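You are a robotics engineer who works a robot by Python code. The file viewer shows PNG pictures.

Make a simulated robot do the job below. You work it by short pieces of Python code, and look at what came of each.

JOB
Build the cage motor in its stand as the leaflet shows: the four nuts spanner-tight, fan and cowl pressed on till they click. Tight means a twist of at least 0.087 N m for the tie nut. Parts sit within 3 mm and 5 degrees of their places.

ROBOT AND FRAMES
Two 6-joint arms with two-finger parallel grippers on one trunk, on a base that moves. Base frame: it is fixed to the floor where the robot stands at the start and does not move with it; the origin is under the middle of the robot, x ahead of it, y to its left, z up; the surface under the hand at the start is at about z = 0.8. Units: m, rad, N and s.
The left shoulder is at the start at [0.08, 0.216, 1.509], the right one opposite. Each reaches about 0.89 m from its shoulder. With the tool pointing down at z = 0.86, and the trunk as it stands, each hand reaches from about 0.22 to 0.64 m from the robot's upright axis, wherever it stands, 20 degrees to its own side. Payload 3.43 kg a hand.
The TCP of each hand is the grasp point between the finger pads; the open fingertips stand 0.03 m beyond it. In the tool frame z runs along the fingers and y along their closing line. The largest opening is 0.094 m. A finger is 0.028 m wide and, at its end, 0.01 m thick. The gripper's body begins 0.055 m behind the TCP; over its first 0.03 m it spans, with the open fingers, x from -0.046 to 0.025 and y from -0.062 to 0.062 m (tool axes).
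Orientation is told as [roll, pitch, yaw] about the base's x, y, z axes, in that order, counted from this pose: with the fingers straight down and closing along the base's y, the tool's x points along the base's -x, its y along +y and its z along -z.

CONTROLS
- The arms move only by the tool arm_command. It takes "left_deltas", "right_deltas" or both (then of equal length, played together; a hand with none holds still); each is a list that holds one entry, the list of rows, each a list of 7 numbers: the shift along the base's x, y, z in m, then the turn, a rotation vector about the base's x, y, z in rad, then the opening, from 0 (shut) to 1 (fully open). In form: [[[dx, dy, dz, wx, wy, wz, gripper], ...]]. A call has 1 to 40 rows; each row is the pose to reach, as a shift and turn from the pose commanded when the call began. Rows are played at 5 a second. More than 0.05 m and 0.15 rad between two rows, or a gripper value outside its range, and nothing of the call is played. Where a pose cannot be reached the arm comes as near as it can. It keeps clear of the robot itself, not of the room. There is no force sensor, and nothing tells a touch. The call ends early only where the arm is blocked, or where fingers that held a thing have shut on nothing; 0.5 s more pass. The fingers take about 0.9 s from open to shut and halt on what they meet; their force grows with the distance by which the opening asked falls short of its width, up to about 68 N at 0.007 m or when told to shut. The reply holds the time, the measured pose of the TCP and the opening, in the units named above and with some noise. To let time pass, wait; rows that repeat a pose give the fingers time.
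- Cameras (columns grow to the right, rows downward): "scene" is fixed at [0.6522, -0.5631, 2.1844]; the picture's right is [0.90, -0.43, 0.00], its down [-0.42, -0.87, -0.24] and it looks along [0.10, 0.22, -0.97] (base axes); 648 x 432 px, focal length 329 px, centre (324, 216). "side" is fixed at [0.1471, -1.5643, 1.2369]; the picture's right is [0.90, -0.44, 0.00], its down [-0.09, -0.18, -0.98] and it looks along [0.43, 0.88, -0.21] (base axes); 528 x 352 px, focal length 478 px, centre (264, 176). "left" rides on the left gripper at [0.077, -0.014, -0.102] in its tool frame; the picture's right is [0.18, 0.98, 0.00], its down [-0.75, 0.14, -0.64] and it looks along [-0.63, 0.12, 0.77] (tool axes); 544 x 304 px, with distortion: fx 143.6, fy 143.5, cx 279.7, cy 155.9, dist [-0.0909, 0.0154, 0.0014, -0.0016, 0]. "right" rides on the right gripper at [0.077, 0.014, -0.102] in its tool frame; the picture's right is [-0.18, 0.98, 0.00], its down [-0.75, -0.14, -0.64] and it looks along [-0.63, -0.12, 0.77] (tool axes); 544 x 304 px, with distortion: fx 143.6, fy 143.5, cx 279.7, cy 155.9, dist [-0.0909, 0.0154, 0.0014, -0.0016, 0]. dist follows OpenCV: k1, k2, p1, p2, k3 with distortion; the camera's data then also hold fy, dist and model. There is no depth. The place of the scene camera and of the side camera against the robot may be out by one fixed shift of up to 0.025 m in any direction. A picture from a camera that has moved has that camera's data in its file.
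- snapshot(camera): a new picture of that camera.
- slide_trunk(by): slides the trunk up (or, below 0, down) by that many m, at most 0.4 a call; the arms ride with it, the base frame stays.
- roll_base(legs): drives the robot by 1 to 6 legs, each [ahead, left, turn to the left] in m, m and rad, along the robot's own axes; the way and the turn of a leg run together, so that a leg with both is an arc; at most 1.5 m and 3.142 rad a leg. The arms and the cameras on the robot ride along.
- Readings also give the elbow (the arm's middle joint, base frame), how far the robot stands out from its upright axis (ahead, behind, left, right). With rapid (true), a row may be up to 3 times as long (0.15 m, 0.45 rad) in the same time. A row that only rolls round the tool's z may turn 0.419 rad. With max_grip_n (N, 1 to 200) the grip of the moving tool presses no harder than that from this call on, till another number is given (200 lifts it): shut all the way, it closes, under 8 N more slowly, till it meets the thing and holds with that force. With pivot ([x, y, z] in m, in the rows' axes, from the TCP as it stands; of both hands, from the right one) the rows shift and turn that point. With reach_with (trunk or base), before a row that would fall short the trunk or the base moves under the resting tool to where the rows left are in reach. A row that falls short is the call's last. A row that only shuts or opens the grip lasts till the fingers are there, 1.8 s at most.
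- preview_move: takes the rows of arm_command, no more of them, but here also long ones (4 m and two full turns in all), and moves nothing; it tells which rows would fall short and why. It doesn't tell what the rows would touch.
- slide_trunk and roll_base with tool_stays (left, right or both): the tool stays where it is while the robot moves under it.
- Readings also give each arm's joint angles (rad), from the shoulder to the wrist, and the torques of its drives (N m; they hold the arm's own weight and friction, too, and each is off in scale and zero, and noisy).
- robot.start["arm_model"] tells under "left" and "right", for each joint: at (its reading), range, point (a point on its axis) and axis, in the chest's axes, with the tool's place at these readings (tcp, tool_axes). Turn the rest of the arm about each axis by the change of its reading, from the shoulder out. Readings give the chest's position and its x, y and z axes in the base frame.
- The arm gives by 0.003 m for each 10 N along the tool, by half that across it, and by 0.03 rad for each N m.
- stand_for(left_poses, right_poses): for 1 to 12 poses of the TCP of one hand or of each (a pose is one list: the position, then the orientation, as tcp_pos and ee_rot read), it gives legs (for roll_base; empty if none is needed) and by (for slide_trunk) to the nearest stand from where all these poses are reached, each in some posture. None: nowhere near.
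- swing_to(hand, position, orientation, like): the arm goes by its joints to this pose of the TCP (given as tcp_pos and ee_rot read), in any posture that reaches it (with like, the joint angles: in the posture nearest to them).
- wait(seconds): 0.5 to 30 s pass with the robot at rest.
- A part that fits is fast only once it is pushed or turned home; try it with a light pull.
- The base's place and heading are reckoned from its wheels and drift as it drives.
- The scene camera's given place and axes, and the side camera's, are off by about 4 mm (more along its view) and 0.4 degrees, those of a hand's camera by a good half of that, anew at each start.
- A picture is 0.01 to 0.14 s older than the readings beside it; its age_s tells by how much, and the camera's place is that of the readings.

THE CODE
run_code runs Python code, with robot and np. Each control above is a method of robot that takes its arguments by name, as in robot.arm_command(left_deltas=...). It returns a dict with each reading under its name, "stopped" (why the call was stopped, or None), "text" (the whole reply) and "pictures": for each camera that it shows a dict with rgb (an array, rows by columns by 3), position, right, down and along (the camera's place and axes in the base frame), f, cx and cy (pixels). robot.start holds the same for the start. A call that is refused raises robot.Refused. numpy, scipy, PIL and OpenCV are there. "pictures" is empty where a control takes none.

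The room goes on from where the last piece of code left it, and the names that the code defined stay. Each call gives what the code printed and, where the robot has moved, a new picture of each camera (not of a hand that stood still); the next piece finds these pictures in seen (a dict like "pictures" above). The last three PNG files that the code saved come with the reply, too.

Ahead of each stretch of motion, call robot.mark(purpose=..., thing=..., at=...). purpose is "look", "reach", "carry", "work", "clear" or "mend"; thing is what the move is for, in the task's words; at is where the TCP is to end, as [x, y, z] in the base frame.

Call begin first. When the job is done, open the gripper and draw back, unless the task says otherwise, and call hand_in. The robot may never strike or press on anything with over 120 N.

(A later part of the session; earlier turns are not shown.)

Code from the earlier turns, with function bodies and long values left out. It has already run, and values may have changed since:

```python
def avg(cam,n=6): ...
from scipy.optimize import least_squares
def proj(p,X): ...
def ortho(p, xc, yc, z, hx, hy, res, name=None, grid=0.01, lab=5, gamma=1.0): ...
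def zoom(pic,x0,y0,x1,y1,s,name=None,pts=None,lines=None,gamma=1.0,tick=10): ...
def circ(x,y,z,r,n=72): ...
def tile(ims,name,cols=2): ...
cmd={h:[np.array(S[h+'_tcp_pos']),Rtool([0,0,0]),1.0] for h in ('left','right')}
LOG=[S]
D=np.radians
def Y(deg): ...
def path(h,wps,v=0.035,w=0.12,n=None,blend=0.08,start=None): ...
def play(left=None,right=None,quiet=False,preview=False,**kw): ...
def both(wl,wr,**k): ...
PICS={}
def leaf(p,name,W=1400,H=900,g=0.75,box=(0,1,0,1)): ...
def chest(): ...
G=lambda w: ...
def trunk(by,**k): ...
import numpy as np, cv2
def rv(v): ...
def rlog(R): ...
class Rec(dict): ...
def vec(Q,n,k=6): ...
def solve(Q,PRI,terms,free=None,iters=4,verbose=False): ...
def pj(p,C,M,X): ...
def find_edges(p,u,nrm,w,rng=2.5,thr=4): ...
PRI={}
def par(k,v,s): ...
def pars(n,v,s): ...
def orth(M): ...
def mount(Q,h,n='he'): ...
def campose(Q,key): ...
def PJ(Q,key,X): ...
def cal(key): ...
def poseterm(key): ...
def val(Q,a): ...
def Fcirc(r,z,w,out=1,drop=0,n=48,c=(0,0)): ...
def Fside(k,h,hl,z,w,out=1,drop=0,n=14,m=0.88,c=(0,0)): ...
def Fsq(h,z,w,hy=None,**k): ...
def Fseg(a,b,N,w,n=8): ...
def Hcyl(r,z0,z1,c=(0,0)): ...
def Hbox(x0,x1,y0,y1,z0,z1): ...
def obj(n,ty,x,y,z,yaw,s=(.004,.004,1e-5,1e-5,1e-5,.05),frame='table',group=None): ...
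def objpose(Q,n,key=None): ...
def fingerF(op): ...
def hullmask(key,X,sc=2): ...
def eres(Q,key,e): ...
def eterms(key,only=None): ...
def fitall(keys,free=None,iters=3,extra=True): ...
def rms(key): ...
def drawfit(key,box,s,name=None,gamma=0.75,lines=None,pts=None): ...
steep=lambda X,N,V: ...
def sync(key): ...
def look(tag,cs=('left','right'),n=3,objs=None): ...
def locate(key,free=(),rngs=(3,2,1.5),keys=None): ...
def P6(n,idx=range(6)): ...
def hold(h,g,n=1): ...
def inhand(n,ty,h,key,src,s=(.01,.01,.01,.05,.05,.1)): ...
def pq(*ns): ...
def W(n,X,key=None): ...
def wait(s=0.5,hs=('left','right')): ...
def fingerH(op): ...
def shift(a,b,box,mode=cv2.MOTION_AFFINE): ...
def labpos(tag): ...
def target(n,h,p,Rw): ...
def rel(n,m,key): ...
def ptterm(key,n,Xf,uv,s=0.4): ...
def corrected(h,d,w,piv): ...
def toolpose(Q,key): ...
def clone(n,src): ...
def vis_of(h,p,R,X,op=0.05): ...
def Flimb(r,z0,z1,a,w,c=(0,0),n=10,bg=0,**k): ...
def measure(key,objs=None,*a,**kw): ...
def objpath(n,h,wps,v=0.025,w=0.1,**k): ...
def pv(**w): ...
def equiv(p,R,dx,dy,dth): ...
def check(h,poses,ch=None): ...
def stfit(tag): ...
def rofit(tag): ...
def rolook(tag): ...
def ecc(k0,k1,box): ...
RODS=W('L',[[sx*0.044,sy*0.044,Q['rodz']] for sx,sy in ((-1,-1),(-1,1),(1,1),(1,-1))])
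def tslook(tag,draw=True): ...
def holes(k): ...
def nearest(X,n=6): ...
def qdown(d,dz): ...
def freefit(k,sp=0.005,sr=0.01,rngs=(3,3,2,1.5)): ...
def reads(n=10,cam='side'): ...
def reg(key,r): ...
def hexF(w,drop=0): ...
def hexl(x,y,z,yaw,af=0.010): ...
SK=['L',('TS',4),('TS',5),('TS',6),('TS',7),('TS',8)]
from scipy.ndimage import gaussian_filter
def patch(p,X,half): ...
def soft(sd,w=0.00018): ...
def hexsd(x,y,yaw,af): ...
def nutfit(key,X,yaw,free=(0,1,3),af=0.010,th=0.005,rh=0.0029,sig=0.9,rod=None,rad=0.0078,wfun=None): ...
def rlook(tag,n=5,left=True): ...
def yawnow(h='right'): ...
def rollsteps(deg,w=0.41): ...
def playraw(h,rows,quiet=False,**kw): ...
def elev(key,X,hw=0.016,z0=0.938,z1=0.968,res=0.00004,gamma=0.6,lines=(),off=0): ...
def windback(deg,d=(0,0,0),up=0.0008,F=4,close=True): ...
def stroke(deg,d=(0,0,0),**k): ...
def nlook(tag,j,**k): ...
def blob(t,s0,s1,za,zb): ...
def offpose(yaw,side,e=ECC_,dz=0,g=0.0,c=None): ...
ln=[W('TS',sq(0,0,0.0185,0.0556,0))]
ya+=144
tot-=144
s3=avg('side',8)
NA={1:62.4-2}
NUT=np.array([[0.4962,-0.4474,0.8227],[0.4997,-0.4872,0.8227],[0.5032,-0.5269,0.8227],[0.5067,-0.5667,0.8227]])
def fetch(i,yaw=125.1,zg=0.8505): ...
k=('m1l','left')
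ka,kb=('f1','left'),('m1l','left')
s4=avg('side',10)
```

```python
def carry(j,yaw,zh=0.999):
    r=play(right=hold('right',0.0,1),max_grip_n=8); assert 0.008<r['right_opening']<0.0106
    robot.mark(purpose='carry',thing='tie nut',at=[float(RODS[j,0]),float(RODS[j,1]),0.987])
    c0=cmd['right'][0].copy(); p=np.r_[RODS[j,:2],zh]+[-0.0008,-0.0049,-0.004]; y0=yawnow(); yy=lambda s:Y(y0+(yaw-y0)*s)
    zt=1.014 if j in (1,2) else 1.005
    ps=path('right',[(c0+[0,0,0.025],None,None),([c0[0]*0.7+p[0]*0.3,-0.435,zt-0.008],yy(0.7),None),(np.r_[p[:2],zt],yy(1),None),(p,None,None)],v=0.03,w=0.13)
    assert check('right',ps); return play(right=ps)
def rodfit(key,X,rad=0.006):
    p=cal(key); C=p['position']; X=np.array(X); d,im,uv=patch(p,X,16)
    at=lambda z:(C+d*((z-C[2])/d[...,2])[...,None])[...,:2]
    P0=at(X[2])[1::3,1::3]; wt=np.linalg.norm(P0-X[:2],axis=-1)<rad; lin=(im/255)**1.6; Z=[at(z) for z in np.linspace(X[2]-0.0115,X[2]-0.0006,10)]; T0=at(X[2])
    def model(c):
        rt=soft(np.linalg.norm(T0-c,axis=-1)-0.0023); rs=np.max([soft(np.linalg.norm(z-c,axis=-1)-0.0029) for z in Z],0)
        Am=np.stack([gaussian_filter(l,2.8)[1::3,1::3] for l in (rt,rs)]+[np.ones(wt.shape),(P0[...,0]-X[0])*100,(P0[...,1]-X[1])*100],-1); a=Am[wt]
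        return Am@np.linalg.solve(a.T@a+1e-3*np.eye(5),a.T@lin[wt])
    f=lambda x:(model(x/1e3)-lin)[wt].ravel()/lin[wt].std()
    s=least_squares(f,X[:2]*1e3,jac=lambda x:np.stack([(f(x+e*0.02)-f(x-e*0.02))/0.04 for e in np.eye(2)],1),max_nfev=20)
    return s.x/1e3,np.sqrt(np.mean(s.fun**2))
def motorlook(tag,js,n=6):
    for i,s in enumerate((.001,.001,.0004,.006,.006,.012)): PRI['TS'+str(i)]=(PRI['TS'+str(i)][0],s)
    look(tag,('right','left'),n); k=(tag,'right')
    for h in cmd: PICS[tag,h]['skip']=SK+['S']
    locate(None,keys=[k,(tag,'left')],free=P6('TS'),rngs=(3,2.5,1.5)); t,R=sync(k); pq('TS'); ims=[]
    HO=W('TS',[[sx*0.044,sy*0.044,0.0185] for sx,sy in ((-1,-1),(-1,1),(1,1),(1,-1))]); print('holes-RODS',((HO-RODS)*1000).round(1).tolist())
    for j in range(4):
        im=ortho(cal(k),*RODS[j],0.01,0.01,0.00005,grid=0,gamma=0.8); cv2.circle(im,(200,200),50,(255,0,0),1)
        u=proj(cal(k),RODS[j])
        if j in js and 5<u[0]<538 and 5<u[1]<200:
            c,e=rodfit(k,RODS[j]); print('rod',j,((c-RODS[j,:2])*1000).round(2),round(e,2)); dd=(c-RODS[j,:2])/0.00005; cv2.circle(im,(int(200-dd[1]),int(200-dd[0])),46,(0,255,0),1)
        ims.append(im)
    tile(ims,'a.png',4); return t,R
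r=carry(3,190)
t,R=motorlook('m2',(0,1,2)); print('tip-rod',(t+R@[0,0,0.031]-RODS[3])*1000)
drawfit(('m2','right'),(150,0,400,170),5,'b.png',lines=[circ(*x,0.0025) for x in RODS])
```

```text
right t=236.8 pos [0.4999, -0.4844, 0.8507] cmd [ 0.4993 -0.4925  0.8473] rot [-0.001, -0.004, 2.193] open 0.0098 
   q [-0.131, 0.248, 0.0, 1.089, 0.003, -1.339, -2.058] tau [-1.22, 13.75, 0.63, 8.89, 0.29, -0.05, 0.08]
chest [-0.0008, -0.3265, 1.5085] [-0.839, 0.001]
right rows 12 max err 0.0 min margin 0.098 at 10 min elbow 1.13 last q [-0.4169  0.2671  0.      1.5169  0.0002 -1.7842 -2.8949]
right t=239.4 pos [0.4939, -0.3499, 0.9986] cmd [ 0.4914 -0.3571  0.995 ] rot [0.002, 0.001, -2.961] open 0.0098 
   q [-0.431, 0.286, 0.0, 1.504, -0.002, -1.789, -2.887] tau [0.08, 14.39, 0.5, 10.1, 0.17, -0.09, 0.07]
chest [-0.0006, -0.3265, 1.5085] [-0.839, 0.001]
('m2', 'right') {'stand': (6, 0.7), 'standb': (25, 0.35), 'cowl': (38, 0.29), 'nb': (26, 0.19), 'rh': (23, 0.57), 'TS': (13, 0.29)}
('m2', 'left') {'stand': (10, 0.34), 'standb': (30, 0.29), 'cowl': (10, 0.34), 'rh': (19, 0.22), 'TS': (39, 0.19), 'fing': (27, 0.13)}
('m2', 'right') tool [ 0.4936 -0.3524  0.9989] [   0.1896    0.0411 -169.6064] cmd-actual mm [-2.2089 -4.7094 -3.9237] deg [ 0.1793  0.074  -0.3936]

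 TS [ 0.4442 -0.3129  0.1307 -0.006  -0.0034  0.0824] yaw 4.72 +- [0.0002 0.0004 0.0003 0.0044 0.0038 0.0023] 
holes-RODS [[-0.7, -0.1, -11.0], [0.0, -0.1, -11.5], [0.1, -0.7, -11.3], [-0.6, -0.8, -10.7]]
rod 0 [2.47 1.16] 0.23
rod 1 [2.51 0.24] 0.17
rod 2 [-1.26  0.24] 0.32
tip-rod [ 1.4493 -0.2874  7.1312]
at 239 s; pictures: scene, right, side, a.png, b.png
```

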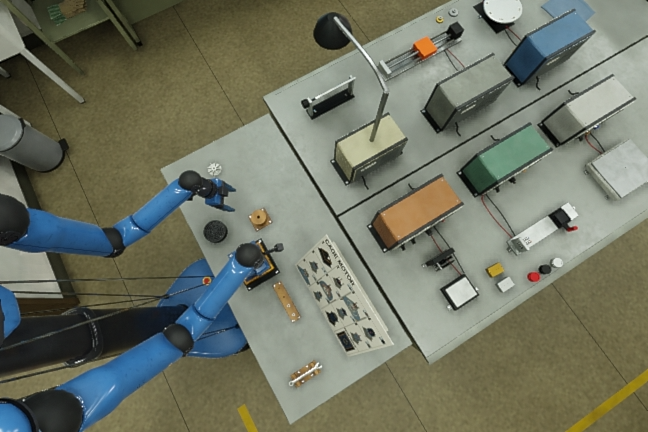

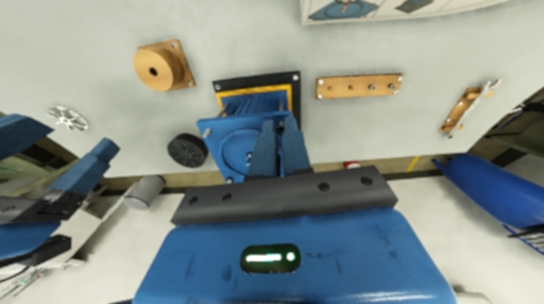

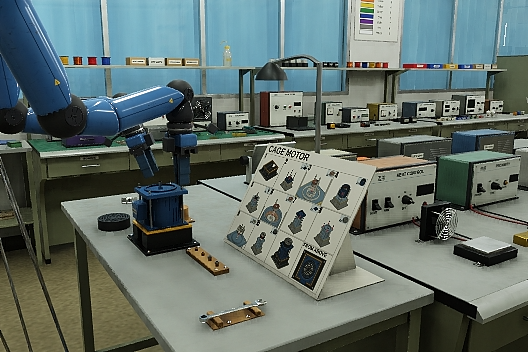

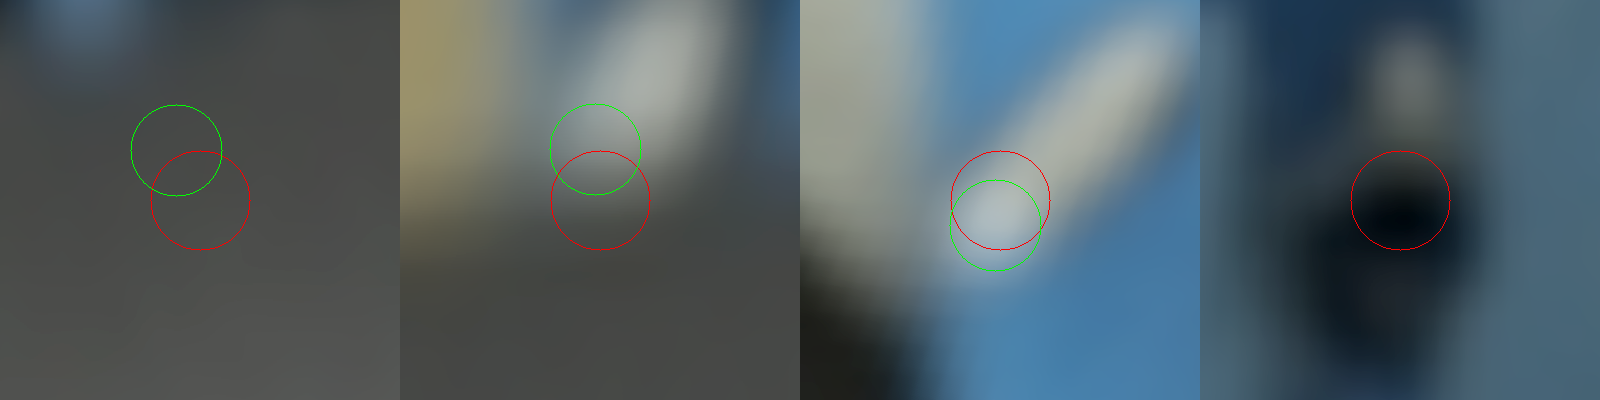

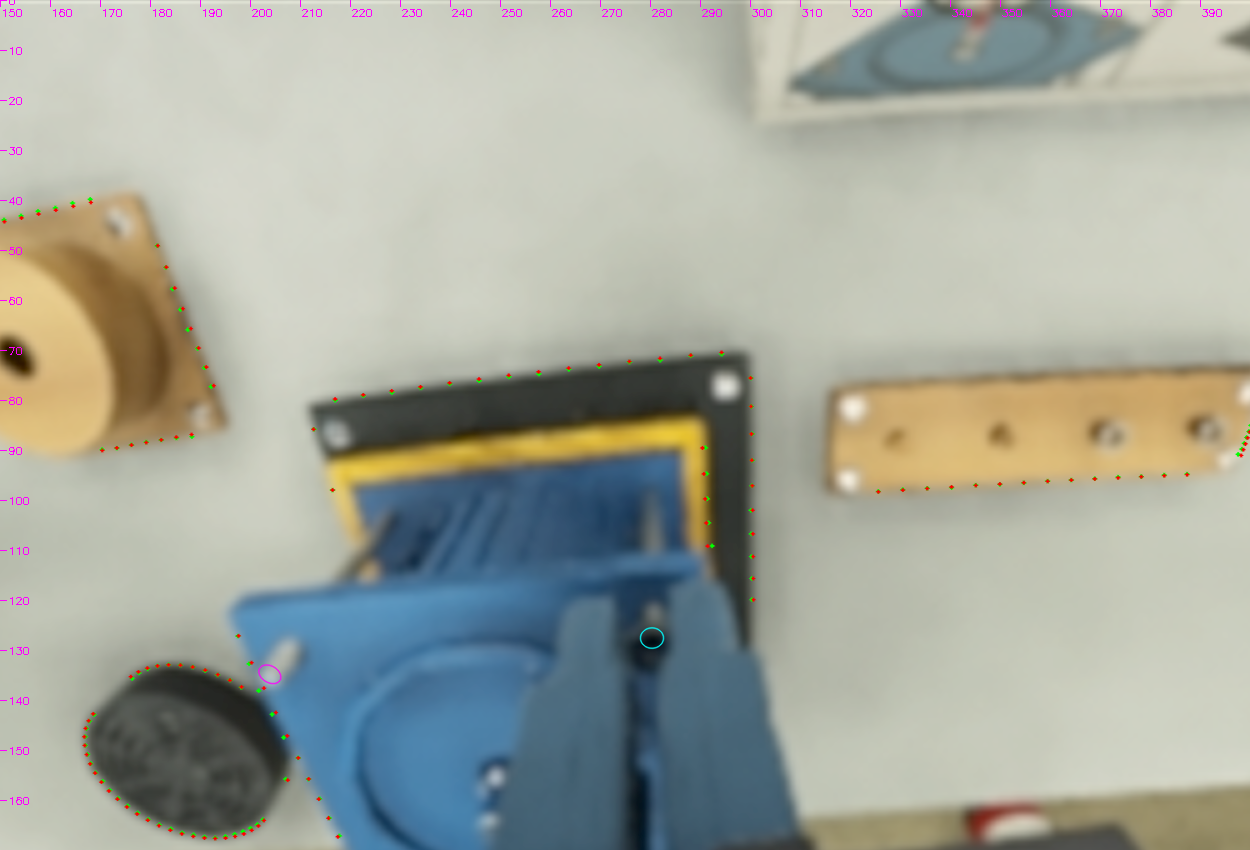

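```python
RODS[:,:2]+=np.array([[-0.8,0],[-0.1,0],[-0.1,-0.4],[-0.7,-0.5]])/1000
r=play(right=path('right',[(cmd['right'][0]+[-0.0014,-0.0002,-0.003],None,None)],v=0.002))
t,R=motorlook('m3',(2,)); print('tip-rod',(t+R@[0,0,0.0326]-RODS[3])*1000)
fl=[np.array([[-0.0136,s*0.0145,0.03],[0.0136,s*0.0145,0.03],[0.0136,s*0.005,0.03],[-0.0136,s*0.005,0.03],[-0.0136,s*0.0145,0.03]])@R.T+t for s in (1,-1)]
tile([elev(('m3','left'),RODS[3],hw=0.025,z0=0.94,z1=0.985,res=0.00007,lines=fl+[circ(*RODS[3],0.003)]),zoom(cal(('m3','right')),260,110,300,150,15,gamma=0.6,lines=[circ(*RODS[3,:2],0.950,0.003),hexl(*(t+R@[0,0,0.0278]),D(190))])],'b.png',2)
```

```text
right t=240.1 pos [0.4909, -0.3494, 0.9942] cmd [ 0.49   -0.3573  0.992 ] rot [0.001, 0.003, -2.963] open 0.0098 
   q [-0.435, 0.279, 0.0, 1.503, -0.002, -1.78, -2.883] tau [-0.4, 14.66, 0.47, 9.88, 0.06, -0.14, 0.05]
chest [-0.0006, -0.3266, 1.5085] [-0.839, 0.001]
('m3', 'right') {'stand': (6, 0.77), 'standb': (25, 0.38), 'cowl': (37, 0.38), 'nb': (25, 0.22), 'rh': (23, 0.43), 'TS': (13, 0.44)}
('m3', 'left') {'stand': (10, 0.17), 'standb': (30, 0.32), 'cowl': (10, 0.28), 'rh': (19, 0.24), 'TS': (39, 0.21), 'fing': (27, 0.12)}
('m3', 'right') tool [ 0.4914 -0.352   0.9952] [   0.0613    0.0644 -169.6888] cmd-actual mm [-1.4145 -5.2869 -3.2199] deg [ 0.049   0.0742 -0.3112]

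 TS [ 0.4442 -0.313   0.1307 -0.0065 -0.0033  0.0822] yaw 4.71 +- [0.0002 0.0004 0.0003 0.0044 0.0038 0.0022] 
holes-RODS [[0.1, -0.2, -11.0], [0.1, -0.1, -11.6], [0.1, -0.4, -11.3], [0.0, -0.4, -10.7]]
rod 2 [-0.34  0.42] 0.36
tip-rod [-0.0432  0.6591  1.8272]
at 240 s; pictures: scene, right, side, a.png, b.png
```

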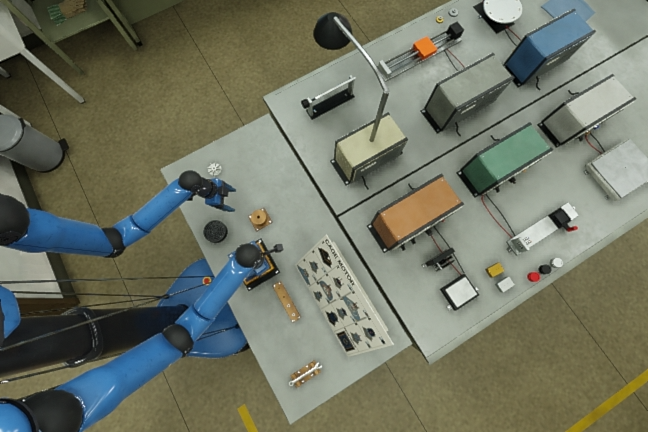

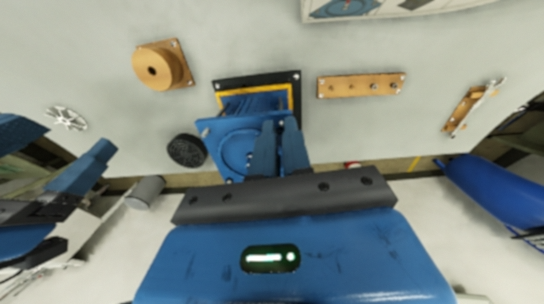

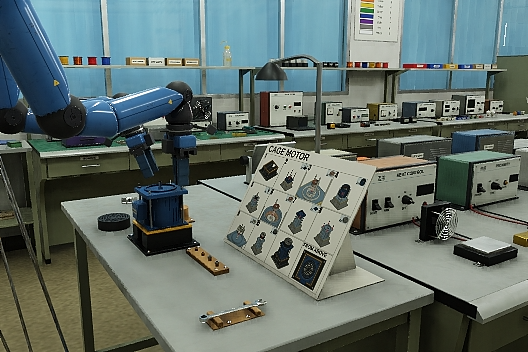

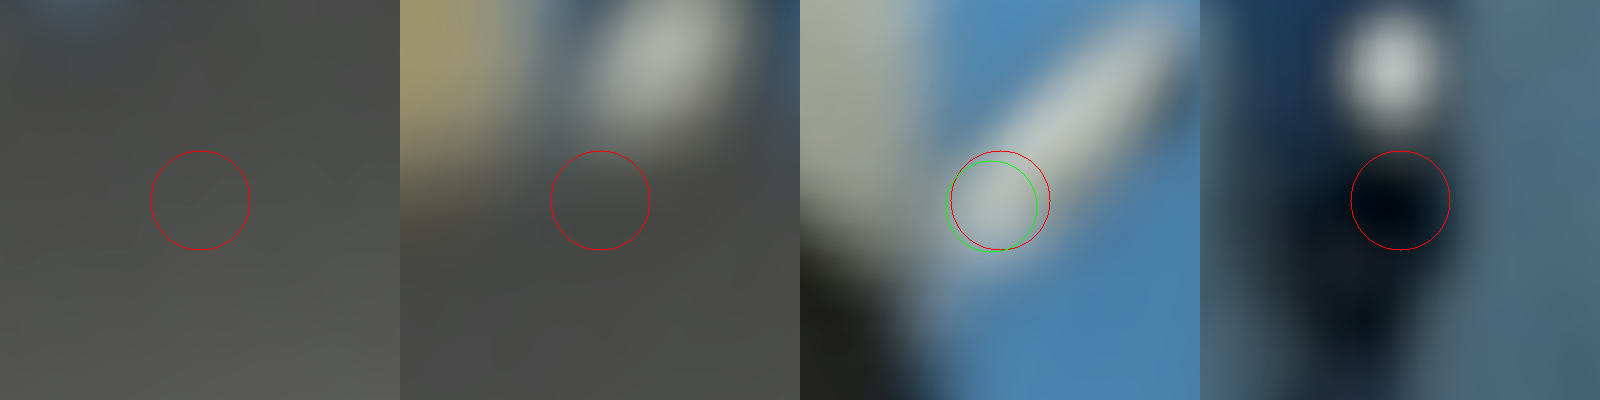

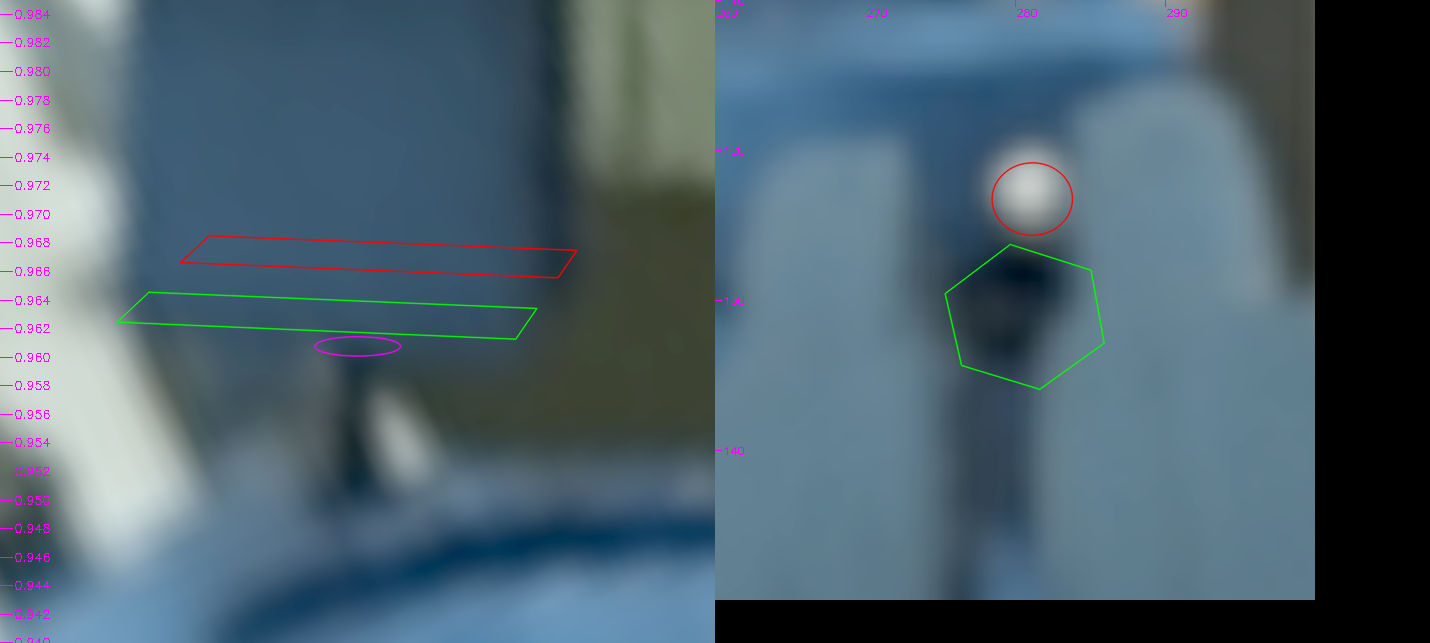

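```python
r=play(right=path('right',[(cmd['right'][0]+[0,-0.0002,-0.0108],None,None)],v=0.003))
e=nlook('m4',3,left=False); print('nut top z',RODS[3,2]+e[2]/1000+0.0032)
zoom(cal(('m4','right')),260,110,300,150,15,'a.png',gamma=0.6)
```

```text
right t=241.9 pos [0.4915, -0.3498, 0.9868] cmd [ 0.49   -0.3575  0.9812] rot [0.002, -0.004, -2.96] open 0.0098 
   q [-0.433, 0.279, 0.0, 1.475, 0.0, -1.758, -2.885] tau [-0.97, 13.68, 0.58, 9.18, 0.35, 0.37, 0.08]
chest [-0.0011, -0.3269, 1.5085] [-0.839, 0.001]
('m4', 'right') {'stand': (6, 0.65), 'standb': (25, 0.35), 'cowl': (35, 0.55), 'nb': (26, 0.26), 'rh': (23, 0.42), 'S': (12, 1.26), 'TS': (12, 0.48)}
('m4', 'right') tool [ 0.4913 -0.3525  0.9865] [   0.147    -0.2353 -169.5595] cmd-actual mm [-1.2242 -5.0437 -5.2593] deg [ 0.1864 -0.2055 -0.4408]
tip-rod mm [-0.39  0.14 -5.33] yaw 190.0
nut top z 0.9586596694403979
at 242 s; pictures: scene, right, side, a.png
```

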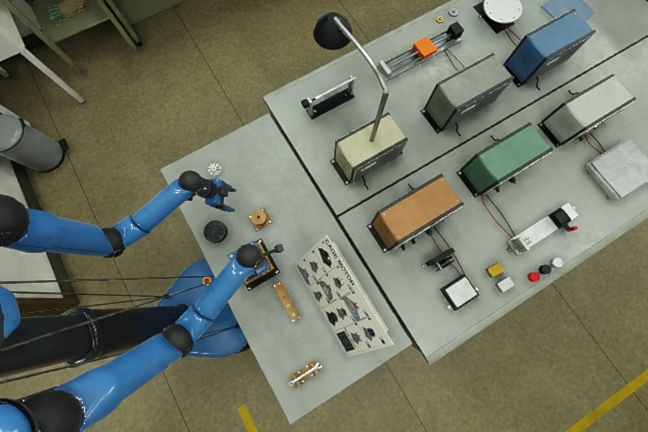

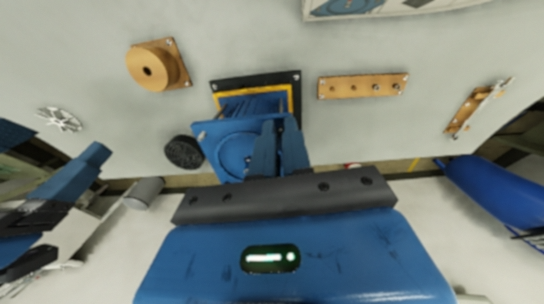

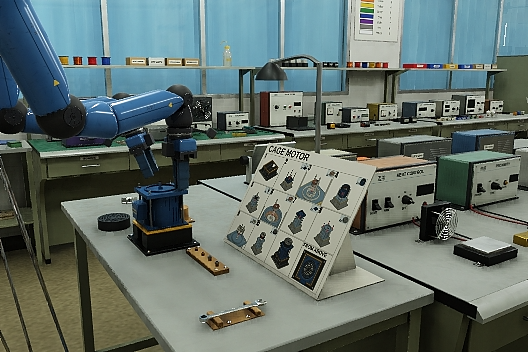

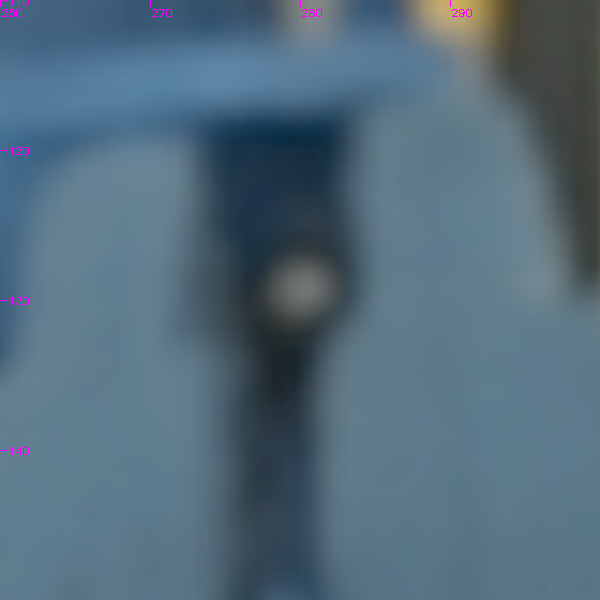

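```python
robot.mark(purpose='work',thing='tie nut',at=[float(RODS[3,0]),float(RODS[3,1]),0.984])
def okgrip(r): return 0.0083<r['right_opening']<0.0107 and not r['stopped']
r=stroke(332,max_grip_n=6); nlook('m5',3,left=False); tot=332
for i in range(2):
    assert okgrip(r)
    r=windback(300,(0,0,0.0002 if i==0 else 0),up=0.0012,F=4); nlook('m6%d'%i,3,left=False); assert okgrip(r)
    r=stroke(300); tot+=300; nlook('m7%d'%i,3,left=False)
print(tot)
tile([zoom(cal((t_,'right')),260,110,300,150,12,gamma=0.6) for t_ in ('m5','m70','m71')],'a.png',3)
```

```text
right t=245.5 pos [0.4895, -0.35, 0.9838] cmd [ 0.49   -0.3575  0.9812] rot [0.0, -0.011, -2.475] open 0.0099 
   q [-0.433, 0.279, 0.0, 1.468, -0.003, -1.758, 2.913] tau [-1.81, 15.82, 0.37, 9.83, 0.52, 0.58, 0.03]
chest [-0.0023, -0.3262, 1.5085] [-0.839, 0.001]
('m5', 'right') {'stand': (7, 0.61), 'standb': (26, 0.31), 'cowl': (48, 0.21), 'nb': (18, 0.25), 'rh': (12, 0.13), 'S': (2, 0.99), 'TS': (22, 0.38)}
('m5', 'right') tool [ 0.49   -0.3538  0.9842] [  -0.0107   -0.6026 -141.7707] cmd-actual mm [ 0.0354 -3.7353 -3.0477] deg [ 0.3635 -0.4807 -0.2292]
tip-rod mm [-1.8  -1.26 -7.54] yaw -142.0
right t=250.6 pos [0.4917, -0.348, 0.9849] cmd [ 0.49   -0.3575  0.9814] rot [0.006, -0.007, 2.767] open 0.0097 
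   q [-0.433, 0.281, 0.0, 1.466, 0.002, -1.754, -2.328] tau [0.59, 14.89, 0.51, 10.27, -0.16, -0.15, 0.05]
chest [0.0007, -0.3255, 1.5073] [-0.839, 0.001]
('m60', 'right') {'standb': (30, 0.22), 'nb': (14, 0.13), 'rh': (24, 0.11), 'S': (13, 0.34), 'TS': (4, 0.86)}
('m60', 'right') tool [ 0.4912 -0.3517  0.9839] [  0.3155  -0.305  158.5397] cmd-actual mm [-1.1537 -5.8754 -2.4503] deg [ 0.1801 -0.4002 -0.5405]
tip-rod mm [-0.56  0.98 -7.94] yaw 158.0
right t=253.9 pos [0.4909, -0.35, 0.9843] cmd [ 0.49   -0.3575  0.9814] rot [0.0, -0.002, -2.471] open 0.0099 
   q [-0.433, 0.276, 0.0, 1.471, 0.002, -1.751, 2.909] tau [0.58, 16.82, 0.56, 11.56, -0.1, 0.72, 0.07]
chest [-0.0009, -0.3259, 1.507] [-0.839, 0.001]
('m70', 'right') {'stand': (6, 0.57), 'standb': (26, 0.21), 'cowl': (48, 0.18), 'nb': (18, 0.17), 'rh': (12, 0.16), 'TS': (16, 1.36)}
('m70', 'right') tool [ 0.49   -0.3524  0.9844] [  -0.0051   -0.096  -141.5511] cmd-actual mm [ 0.0664 -5.1165 -3.0146] deg [ 0.0554 -0.0785 -0.4489]
tip-rod mm [-1.61  0.29 -7.38] yaw -142.0
right t=259.2 pos [0.4918, -0.348, 0.9853] cmd [ 0.49   -0.3575  0.9814] rot [0.005, -0.005, 2.769] open 0.0097 
   q [-0.433, 0.281, 0.0, 1.466, 0.0, -1.754, -2.33] tau [0.24, 14.98, 0.46, 10.01, -0.12, -0.24, 0.02]
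chest [-0.0005, -0.3265, 1.5067] [-0.839, 0.001]
('m61', 'right') {'standb': (30, 0.24), 'nb': (14, 0.25), 'rh': (24, 0.14), 'S': (10, 0.46), 'TS': (4, 0.69)}
('m61', 'right') tool [ 0.4915 -0.352   0.9841] [  0.3465  -0.1913 158.6325] cmd-actual mm [-1.5094 -5.5286 -2.6526] deg [ 0.2513 -0.3058 -0.6331]
tip-rod mm [-0.16  0.59 -7.74] yaw 158.0
right t=262.6 pos [0.4903, -0.3497, 0.9843] cmd [ 0.49   -0.3575  0.9814] rot [-0.002, -0.009, -2.478] open 0.0089 
   q [-0.433, 0.279, 0.0, 1.466, 0.0, -1.756, 2.913] tau [0.19, 17.58, 0.36, 11.2, -0.11, 0.59, 0.04]
chest [-0.0008, -0.3263, 1.5079] [-0.839, 0.001]
('m71', 'right') {'stand': (6, 0.52), 'standb': (26, 0.46), 'cowl': (48, 0.18), 'nb': (18, 0.08), 'rh': (12, 0.17), 'S': (1, 1.84), 'TS': (22, 0.92)}
('m71', 'right') tool [ 0.4902 -0.3535  0.9842] [  -0.1722   -0.5026 -141.8272] cmd-actual mm [-0.1352 -3.9908 -2.7728] deg [ 0.1745 -0.5018 -0.1721]
tip-rod mm [-1.64 -0.9  -7.62] yaw -142.0
932
at 263 s; pictures: scene, right, side, a.png
```

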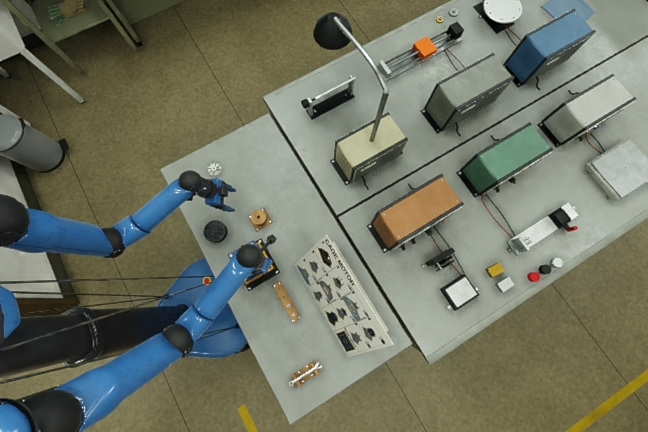

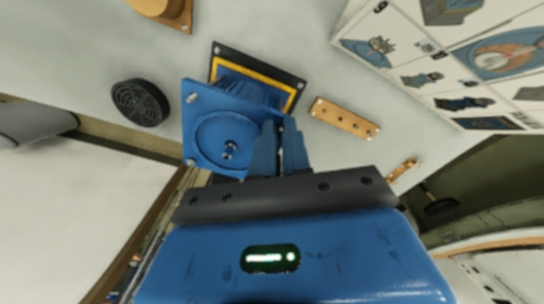

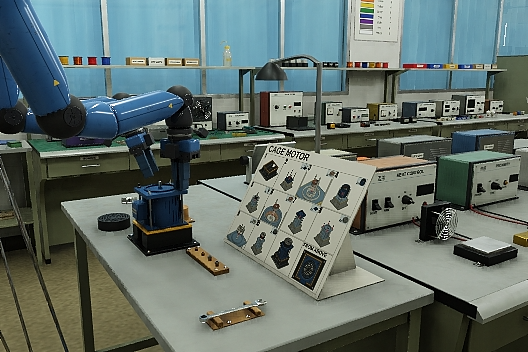

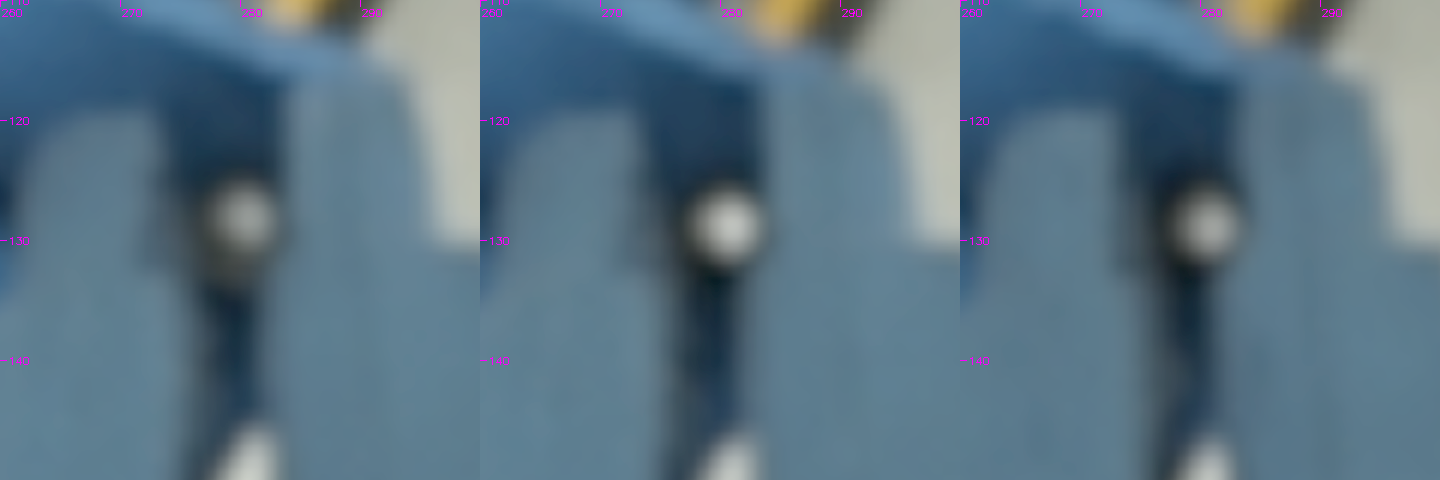

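```python
def ease(n):
    w=np.ones(n); w[0]=w[-1]=0.5; return np.cumsum(w)/w.sum()
def offback(ya,deg,side,first=False,F=3,dz=0):
    g=G(0.0155); c0=cmd['right'][0].copy(); n=int(np.ceil(D(deg)/0.146))+1; ps=[(c0,cmd['right'][1],g)]
    for s in ease(n):
        p,R,_=offpose(ya+deg*s,side,dz=dz)
        if first:
            a=min(1,s*deg/25); b=np.clip((s*deg-25)/40,0,1); p=np.r_[c0[:2]*(1-a)+p[:2]*a,(c0[2]+0.001)*(1-b)+p[2]*b]
        ps.append((p,R,g))
    ps.append(offpose(ya+deg,side,dz=dz)); assert check('right',ps)
    return play(right=ps,max_grip_n=F)
def offturn(ya,deg,side,dz=0):
    n=int(np.ceil(D(deg)/0.146))+1; ps=[offpose(ya-deg*s,side,dz=dz-deg*s/360000) for s in ease(n)]; assert check('right',ps); return play(right=ps)
CC=np.array([0.4901,-0.3578,0.9788])
for i in range(2):
    r=offback(-142,180,1,first=(i==0)); nlook('m8%d'%i,3,left=False); assert okgrip(r)
    r=offturn(38,180,1); tot+=180; nlook('m9%d'%i,3,left=(i==1)); assert okgrip(r)
print(tot)
zoom(cal(('m91','left')),0,85,180,175,8,'a.png',gamma=0.8,lines=ln)
```

```text
right rows 25 max err 0.0 min margin 0.102 at 0 min elbow 1.46 last q [-0.4196  0.275   0.      1.4567  0.0002 -1.7319 -0.2393]
right t=269.1 pos [0.4962, -0.3455, 0.9816] cmd [ 0.4944 -0.3544  0.9788] rot [-0.001, -0.002, 0.675] open 0.009 
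   q [-0.436, 0.291, 0.0, 1.442, 0.0, -1.733, -0.234] tau [-0.1, 14.11, 0.69, 9.76, -0.17, -0.04, 0.02]
chest [-0.0003, -0.326, 1.5079] [-0.839, 0.001]
('m80', 'right') {'stand': (1, 0.17), 'standb': (14, 0.22), 'cowl': (33, 0.42), 'nb': (26, 0.29), 'rh': (3, 1.12), 'TS': (31, 0.64)}
('m80', 'right') tool [ 0.4959 -0.3487  0.9817] [ 0.0102 -0.0166 38.6311] cmd-actual mm [-1.5132 -5.735  -2.882 ] deg [-0.0183  0.0067 -0.6311]
tip-rod mm [  4.42   4.06 -10.11] yaw 38.0
right rows 23 max err 0.0 min margin 0.106 at 22 min elbow 1.46 last q [-0.4137  0.2441  0.      1.4985  0.0002 -1.7429  2.8964]
right t=274.2 pos [0.4868, -0.3527, 0.9815] cmd [ 0.4858 -0.3612  0.9783] rot [-0.001, -0.006, -2.473] open 0.009 
   q [-0.429, 0.265, 0.0, 1.478, -0.002, -1.751, 2.906] tau [0.77, 15.15, 0.41, 9.65, -0.28, 0.26, 0.06]
chest [-0.0017, -0.3256, 1.5075] [-0.839, 0.001]
('m90', 'right') {'stand': (5, 0.37), 'standb': (26, 0.27), 'cowl': (48, 0.21), 'nb': (17, 0.35), 'rh': (11, 0.12), 'S': (3, 0.43), 'TS': (22, 0.62)}
('m90', 'right') tool [ 0.4871 -0.3557  0.9813] [  -0.0729   -0.4153 -141.6578] cmd-actual mm [-1.295  -5.5287 -2.9695] deg [ 0.1993 -0.3715 -0.3419]
tip-rod mm [ -4.67  -3.03 -10.52] yaw -142.0
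right rows 25 max err 0.0 min margin 0.106 at 0 min elbow 1.46 last q [-0.4196  0.2751  0.      1.4579  0.0002 -1.7332 -0.2393]
right t=280.5 pos [0.4966, -0.345, 0.9826] cmd [ 0.4944 -0.3544  0.9788] rot [0.006, -0.004, 0.666] open 0.0094 
   q [-0.433, 0.291, 0.0, 1.443, 0.007, -1.735, -0.229] tau [0.5, 14.81, 0.59, 9.99, -0.21, -0.01, 0.03]
chest [-0.0013, -0.3258, 1.5075] [-0.839, 0.001]
('m81', 'right') {'stand': (1, 0.15), 'standb': (14, 0.07), 'cowl': (33, 0.32), 'nb': (26, 0.46), 'rh': (3, 0.96), 'TS': (31, 0.45)}
('m81', 'right') tool [ 0.496  -0.3488  0.9823] [ 0.3415 -0.0788 38.1933] cmd-actual mm [-1.5231 -5.5761 -3.5236] deg [-0.3174 -0.1487 -0.1935]
tip-rod mm [ 4.35  4.07 -9.47] yaw 38.0
right rows 23 max err 0.0 min margin 0.106 at 22 min elbow 1.46 last q [-0.4137  0.2442  0.      1.4997  0.0002 -1.7441  2.8964]
right t=285.5 pos [0.4873, -0.3525, 0.9812] cmd [ 0.4858 -0.3612  0.9783] rot [0.002, 0.001, -2.477] open 0.0098 
   q [-0.429, 0.258, 0.0, 1.489, 0.0, -1.747, 2.909] tau [1.1, 13.68, 0.27, 9.76, -0.49, -0.09, 0.06]
chest [-0.0011, -0.3246, 1.5076] [-0.839, 0.001]
('m91', 'right') {'stand': (7, 0.5), 'standb': (26, 0.29), 'cowl': (48, 0.3), 'nb': (18, 0.29), 'rh': (12, 0.13), 'S': (2, 0.81), 'TS': (22, 0.62)}
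('m91', 'left') {'stand': (10, 0.14), 'standb': (30, 0.17), 'cowl': (10, 0.57), 'rh': (19, 0.46), 'S': (27, 0.35), 'TS': (32, 0.68), 'fing': (27, 0.11)}
('m91', 'right') tool [ 0.4868 -0.3557  0.9816] [   0.0388    0.0202 -141.8029] cmd-actual mm [-1.0214 -5.5026 -3.2677] deg [ 0.0181  0.0398 -0.1971]
tip-rod mm [ -4.72  -2.96 -10.23] yaw -142.0
1292
at 285 s; pictures: scene, right, side, a.png
```

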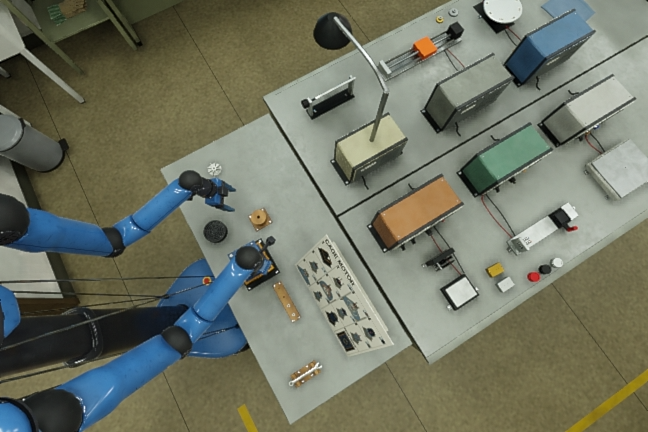

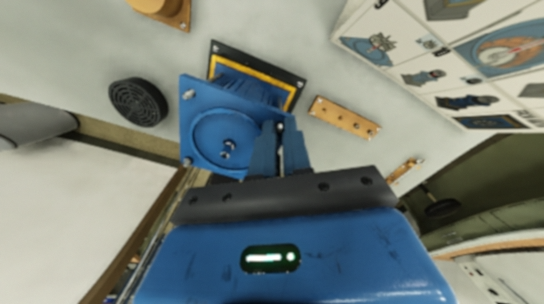

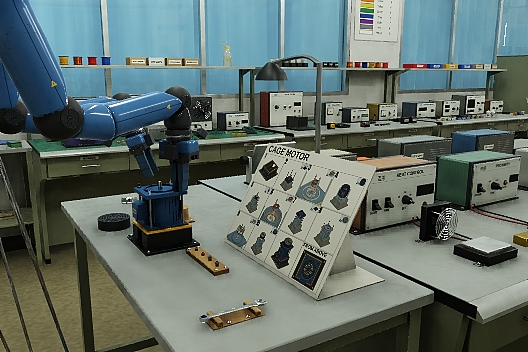

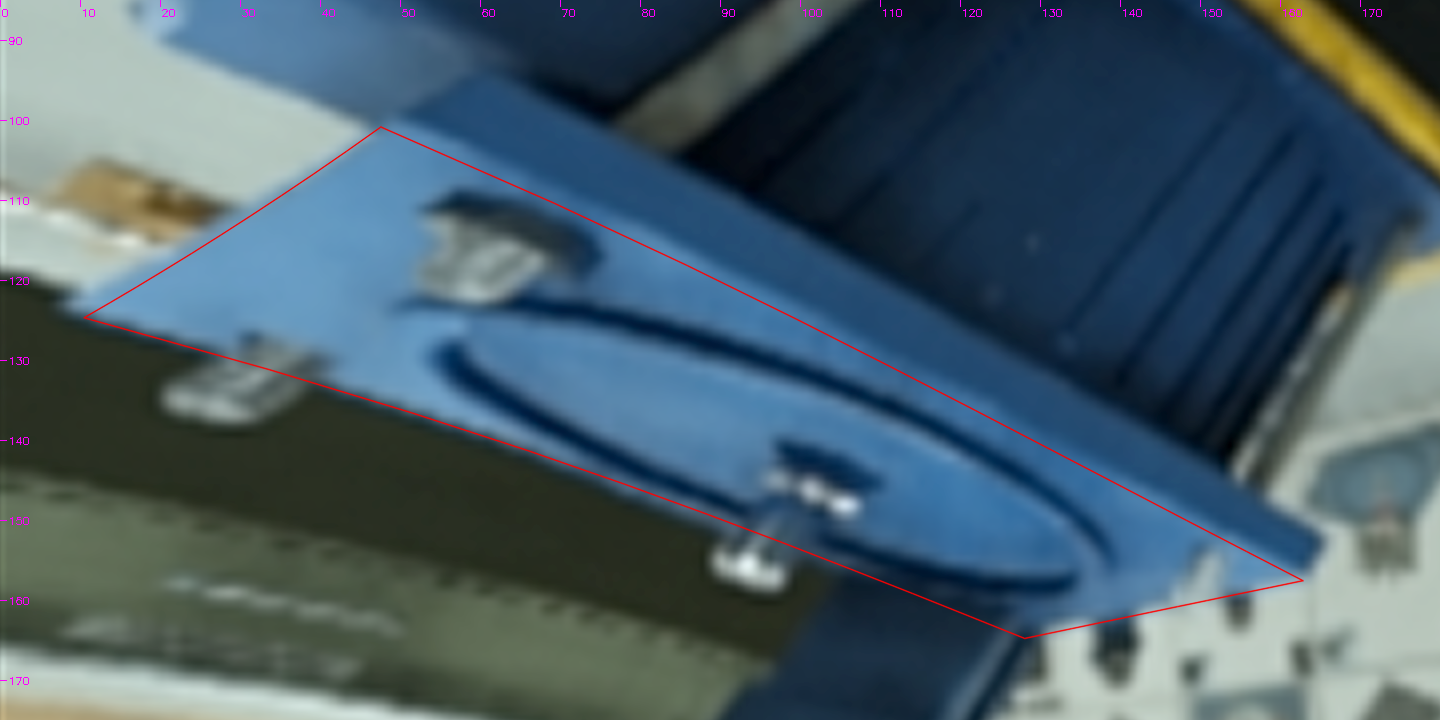

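```python
r=offback(-142,180,1,F=2,dz=-0.0004); assert okgrip(r); ya=38
for st in (90,45,45):
    r=offturn(ya,st,1,dz=-0.0004-(38-ya)/360000); ya-=st; tot+=st; print('total',tot,'yaw',ya)
    if r['right_opening']>0.0104: break
t,R=motorlook('m10',())
zoom(cal(('m10','left')),0,85,180,175,8,'a.png',gamma=0.8,lines=ln)
```

```text
right rows 25 max err 0.0 min margin 0.106 at 0 min elbow 1.46 last q [-0.4196  0.275   0.      1.4564  0.0002 -1.7316 -0.2393]
right t=292.0 pos [0.4948, -0.3449, 0.9819] cmd [ 0.4944 -0.3544  0.9784] rot [0.005, -0.002, 0.673] open 0.0097 
   q [-0.433, 0.291, 0.0, 1.442, 0.003, -1.733, -0.236] tau [0.29, 14.84, 0.56, 9.87, -0.06, -0.09, 0.01]
chest [-0.0015, -0.3251, 1.5076] [-0.839, 0.001]
right rows 12 max err 0.0 min margin 0.271 at 11 min elbow 1.46 last q [-0.4048  0.2633  0.      1.4721  0.0002 -1.7357  1.3167]
right t=295.1 pos [0.495, -0.3534, 0.9805] cmd [ 0.4935 -0.3621  0.9781] rot [-0.002, -0.001, -0.897] open 0.0098 
   q [-0.421, 0.283, 0.0, 1.456, -0.002, -1.738, 1.321] tau [0.52, 14.08, 0.67, 9.34, 0.08, 0.06, 0.01]
chest [-0.0004, -0.3256, 1.5072] [-0.839, 0.001]
total 1382 yaw -52
right rows 7 max err 0.0 min margin 0.266 at 5 min elbow 1.47 last q [-0.4061  0.2514  0.      1.4897  0.0002 -1.7413  2.1034]
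right t=297.0 pos [0.4899, -0.3559, 0.9818] cmd [ 0.4894 -0.3633  0.978 ] rot [0.0, -0.001, -1.68] open 0.0097 
   q [-0.422, 0.267, 0.0, 1.477, -0.002, -1.744, 2.108] tau [-1.06, 13.36, 0.35, 9.65, 0.35, -0.15, -0.02]
chest [-0.0001, -0.3256, 1.5072] [-0.839, 0.001]
total 1427 yaw -97
right rows 7 max err 0.0 min margin 0.106 at 6 min elbow 1.49 last q [-0.4137  0.2441  0.      1.4994  0.0002 -1.7438  2.8964]
right t=298.8 pos [0.4864, -0.3515, 0.9802] cmd [ 0.4858 -0.3612  0.9779] rot [0.0, -0.004, -2.469] open 0.0097 
   q [-0.429, 0.264, 0.0, 1.48, 0.0, -1.749, 2.901] tau [0.93, 14.43, 0.33, 9.85, -0.35, 0.07, 0.16]
chest [-0.0014, -0.3249, 1.5069] [-0.839, 0.001]
total 1472 yaw -142
('m10', 'right') {'stand': (6, 0.54), 'standb': (26, 0.19), 'cowl': (48, 0.17), 'nb': (19, 0.31), 'rh': (11, 0.28), 'TS': (22, 0.23)}
('m10', 'left') {'stand': (10, 0.23), 'standb': (30, 0.26), 'cowl': (10, 0.4), 'rh': (19, 0.51), 'TS': (34, 0.25), 'fing': (27, 0.12)}
('m10', 'right') tool [ 0.4867 -0.3553  0.9816] [  -0.0622   -0.3003 -141.2964] cmd-actual mm [-0.9557 -5.8703 -3.7257] deg [ 0.1376 -0.2741 -0.7034]

 TS [ 0.4433 -0.312   0.1306 -0.0038  0.0006  0.076 ] yaw 4.35 +- [0.0001 0.0002 0.0002 0.0041 0.0035 0.0021] 
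holes-RODS [[-1.0, 1.0, -11.1], [-0.5, 1.1, -11.4], [-0.4, 0.3, -11.5], [-1.0, 0.3, -11.1]]
at 299 s; pictures: scene, side, a.png
```

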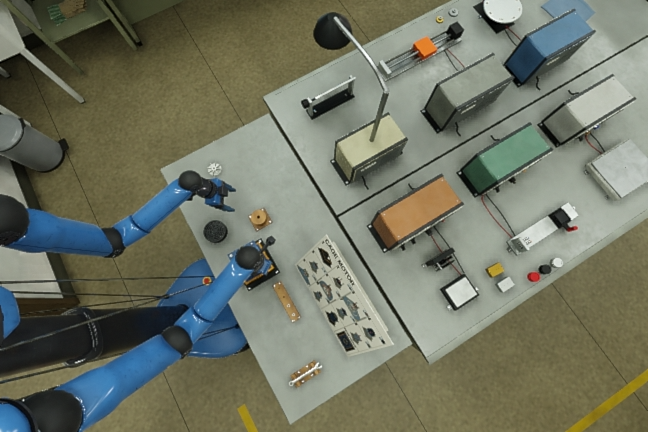

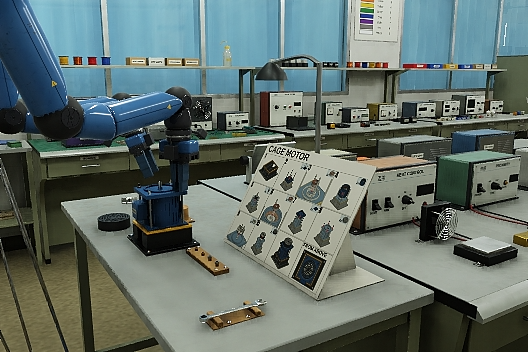

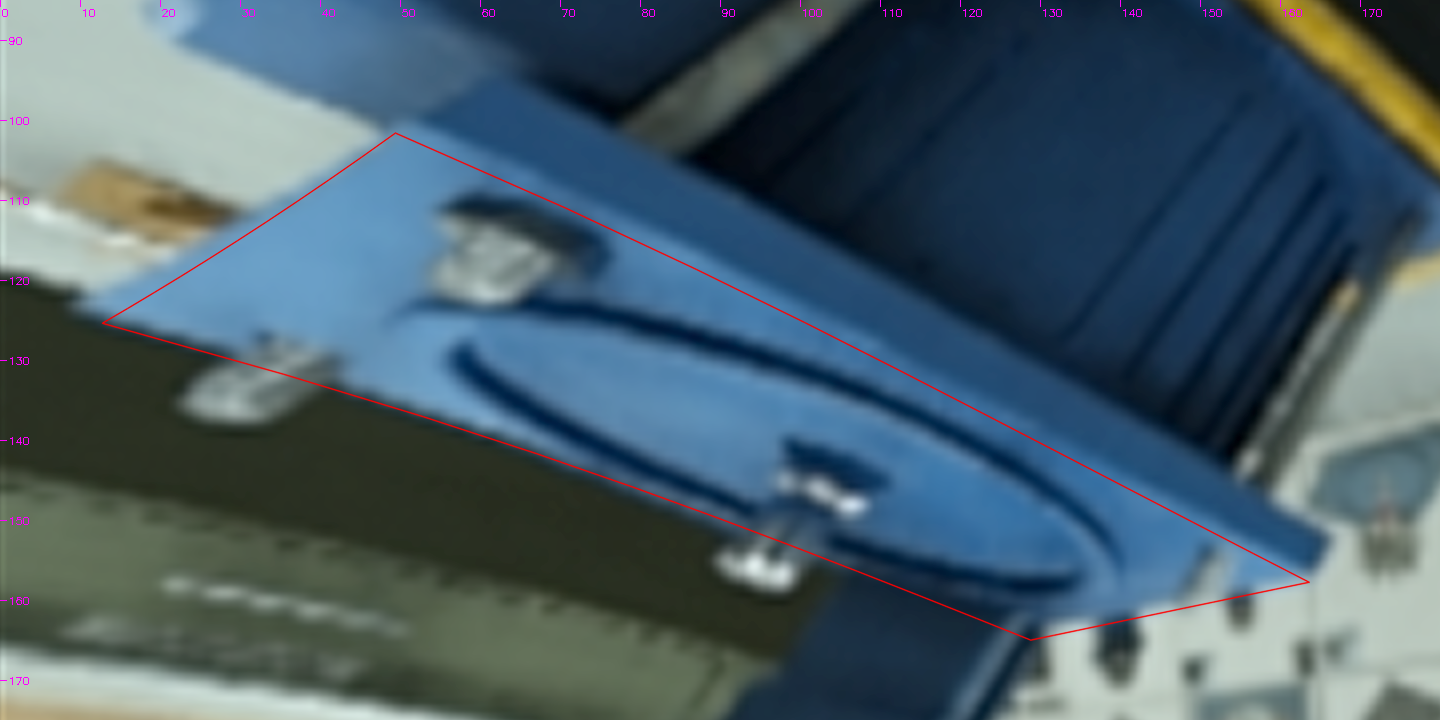

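```python
def taus(n=3,h='right'):
    o=[]
    for i in range(n):
        r=robot.wait(seconds=0.5); r['cmd']={a:[cmd[a][0].copy(),cmd[a][1].copy(),cmd[a][2]] for a in cmd}; LOG.append(r); o.append(r[h+'_joint torques']+[r[h+'_opening'],r[h+'_joint angles'][6]])
    o=np.array(o); print(o); return o.mean(0)
print(taus(3))
print(robot.preview_move(right_deltas=[[[0,0,0,0,0,0.0,0]]]).keys())
```

```text
[[ 1.17   14.57    0.31    9.97   -0.32    0.29    0.05    0.0097  2.901 ]
 [ 0.83   14.92    0.52    9.79   -0.26    0.26    0.07    0.0097  2.901 ]
 [ 1.11   14.53    0.34   10.02   -0.27    0.33    0.07    0.0096  2.901 ]]
[ 1.0367 14.6733  0.39    9.9267 -0.2833  0.2933  0.0633  0.0097  2.901 ]
dict_keys(['stopped', 'text', 'every row is in reach', 'pictures'])
at 300 s; pictures: scene, side
```

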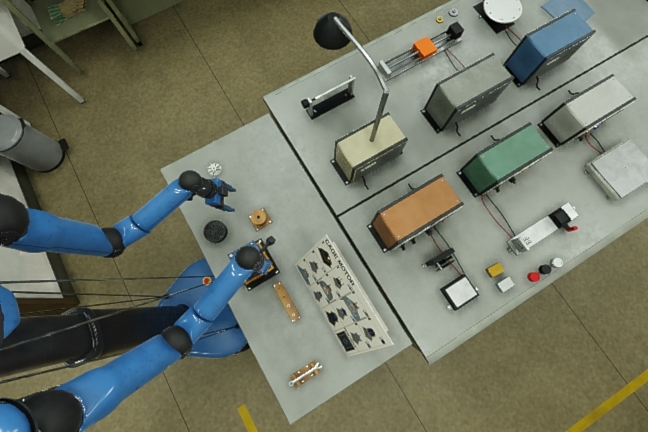

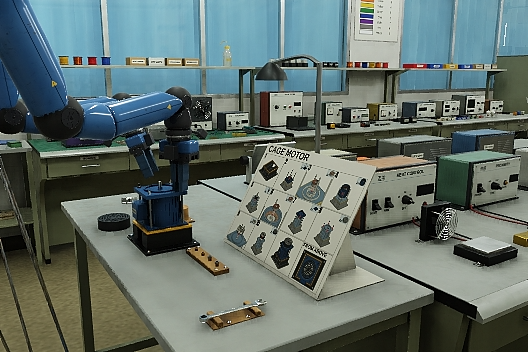

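```python
NA[3]=-141.3+2
t,R,o=fetch(2)
```

```text
right rows 40 max err 0.0 min margin 0.106 at 0 min elbow 1.09 last q [-0.0164  0.2402  0.      1.0898  0.0002 -1.3302 -2.1628]
right t=309.2 pos [0.5047, -0.5254, 0.8514] cmd [ 0.5028 -0.5322  0.8473] rot [0.002, -0.002, 2.186] open 0.0196 
   q [-0.035, 0.25, 0.0, 1.086, 0.0, -1.337, -2.147] tau [-0.07, 12.74, 0.21, 9.39, 0.04, -0.24, 0.05]
chest [-0.0011, -0.3264, 1.5078] [-0.839, 0.001]
('m2', 'right') {'nb': (8, 0.2)}
('m2', 'right') tool [ 0.505  -0.5272  0.8516] [  0.1255  -0.0753 125.3501] cmd-actual mm [-2.196  -4.954  -4.2534] deg [ 0.0108 -0.146  -0.2501]
nut fit [ 0.5033 -0.5262  0.8227] 0.32695337798271673 in tool [-1.86  0.72 28.86] by model [-1.28  1.2  28.86]
at 309 s; pictures: scene, right, side, a.png
```

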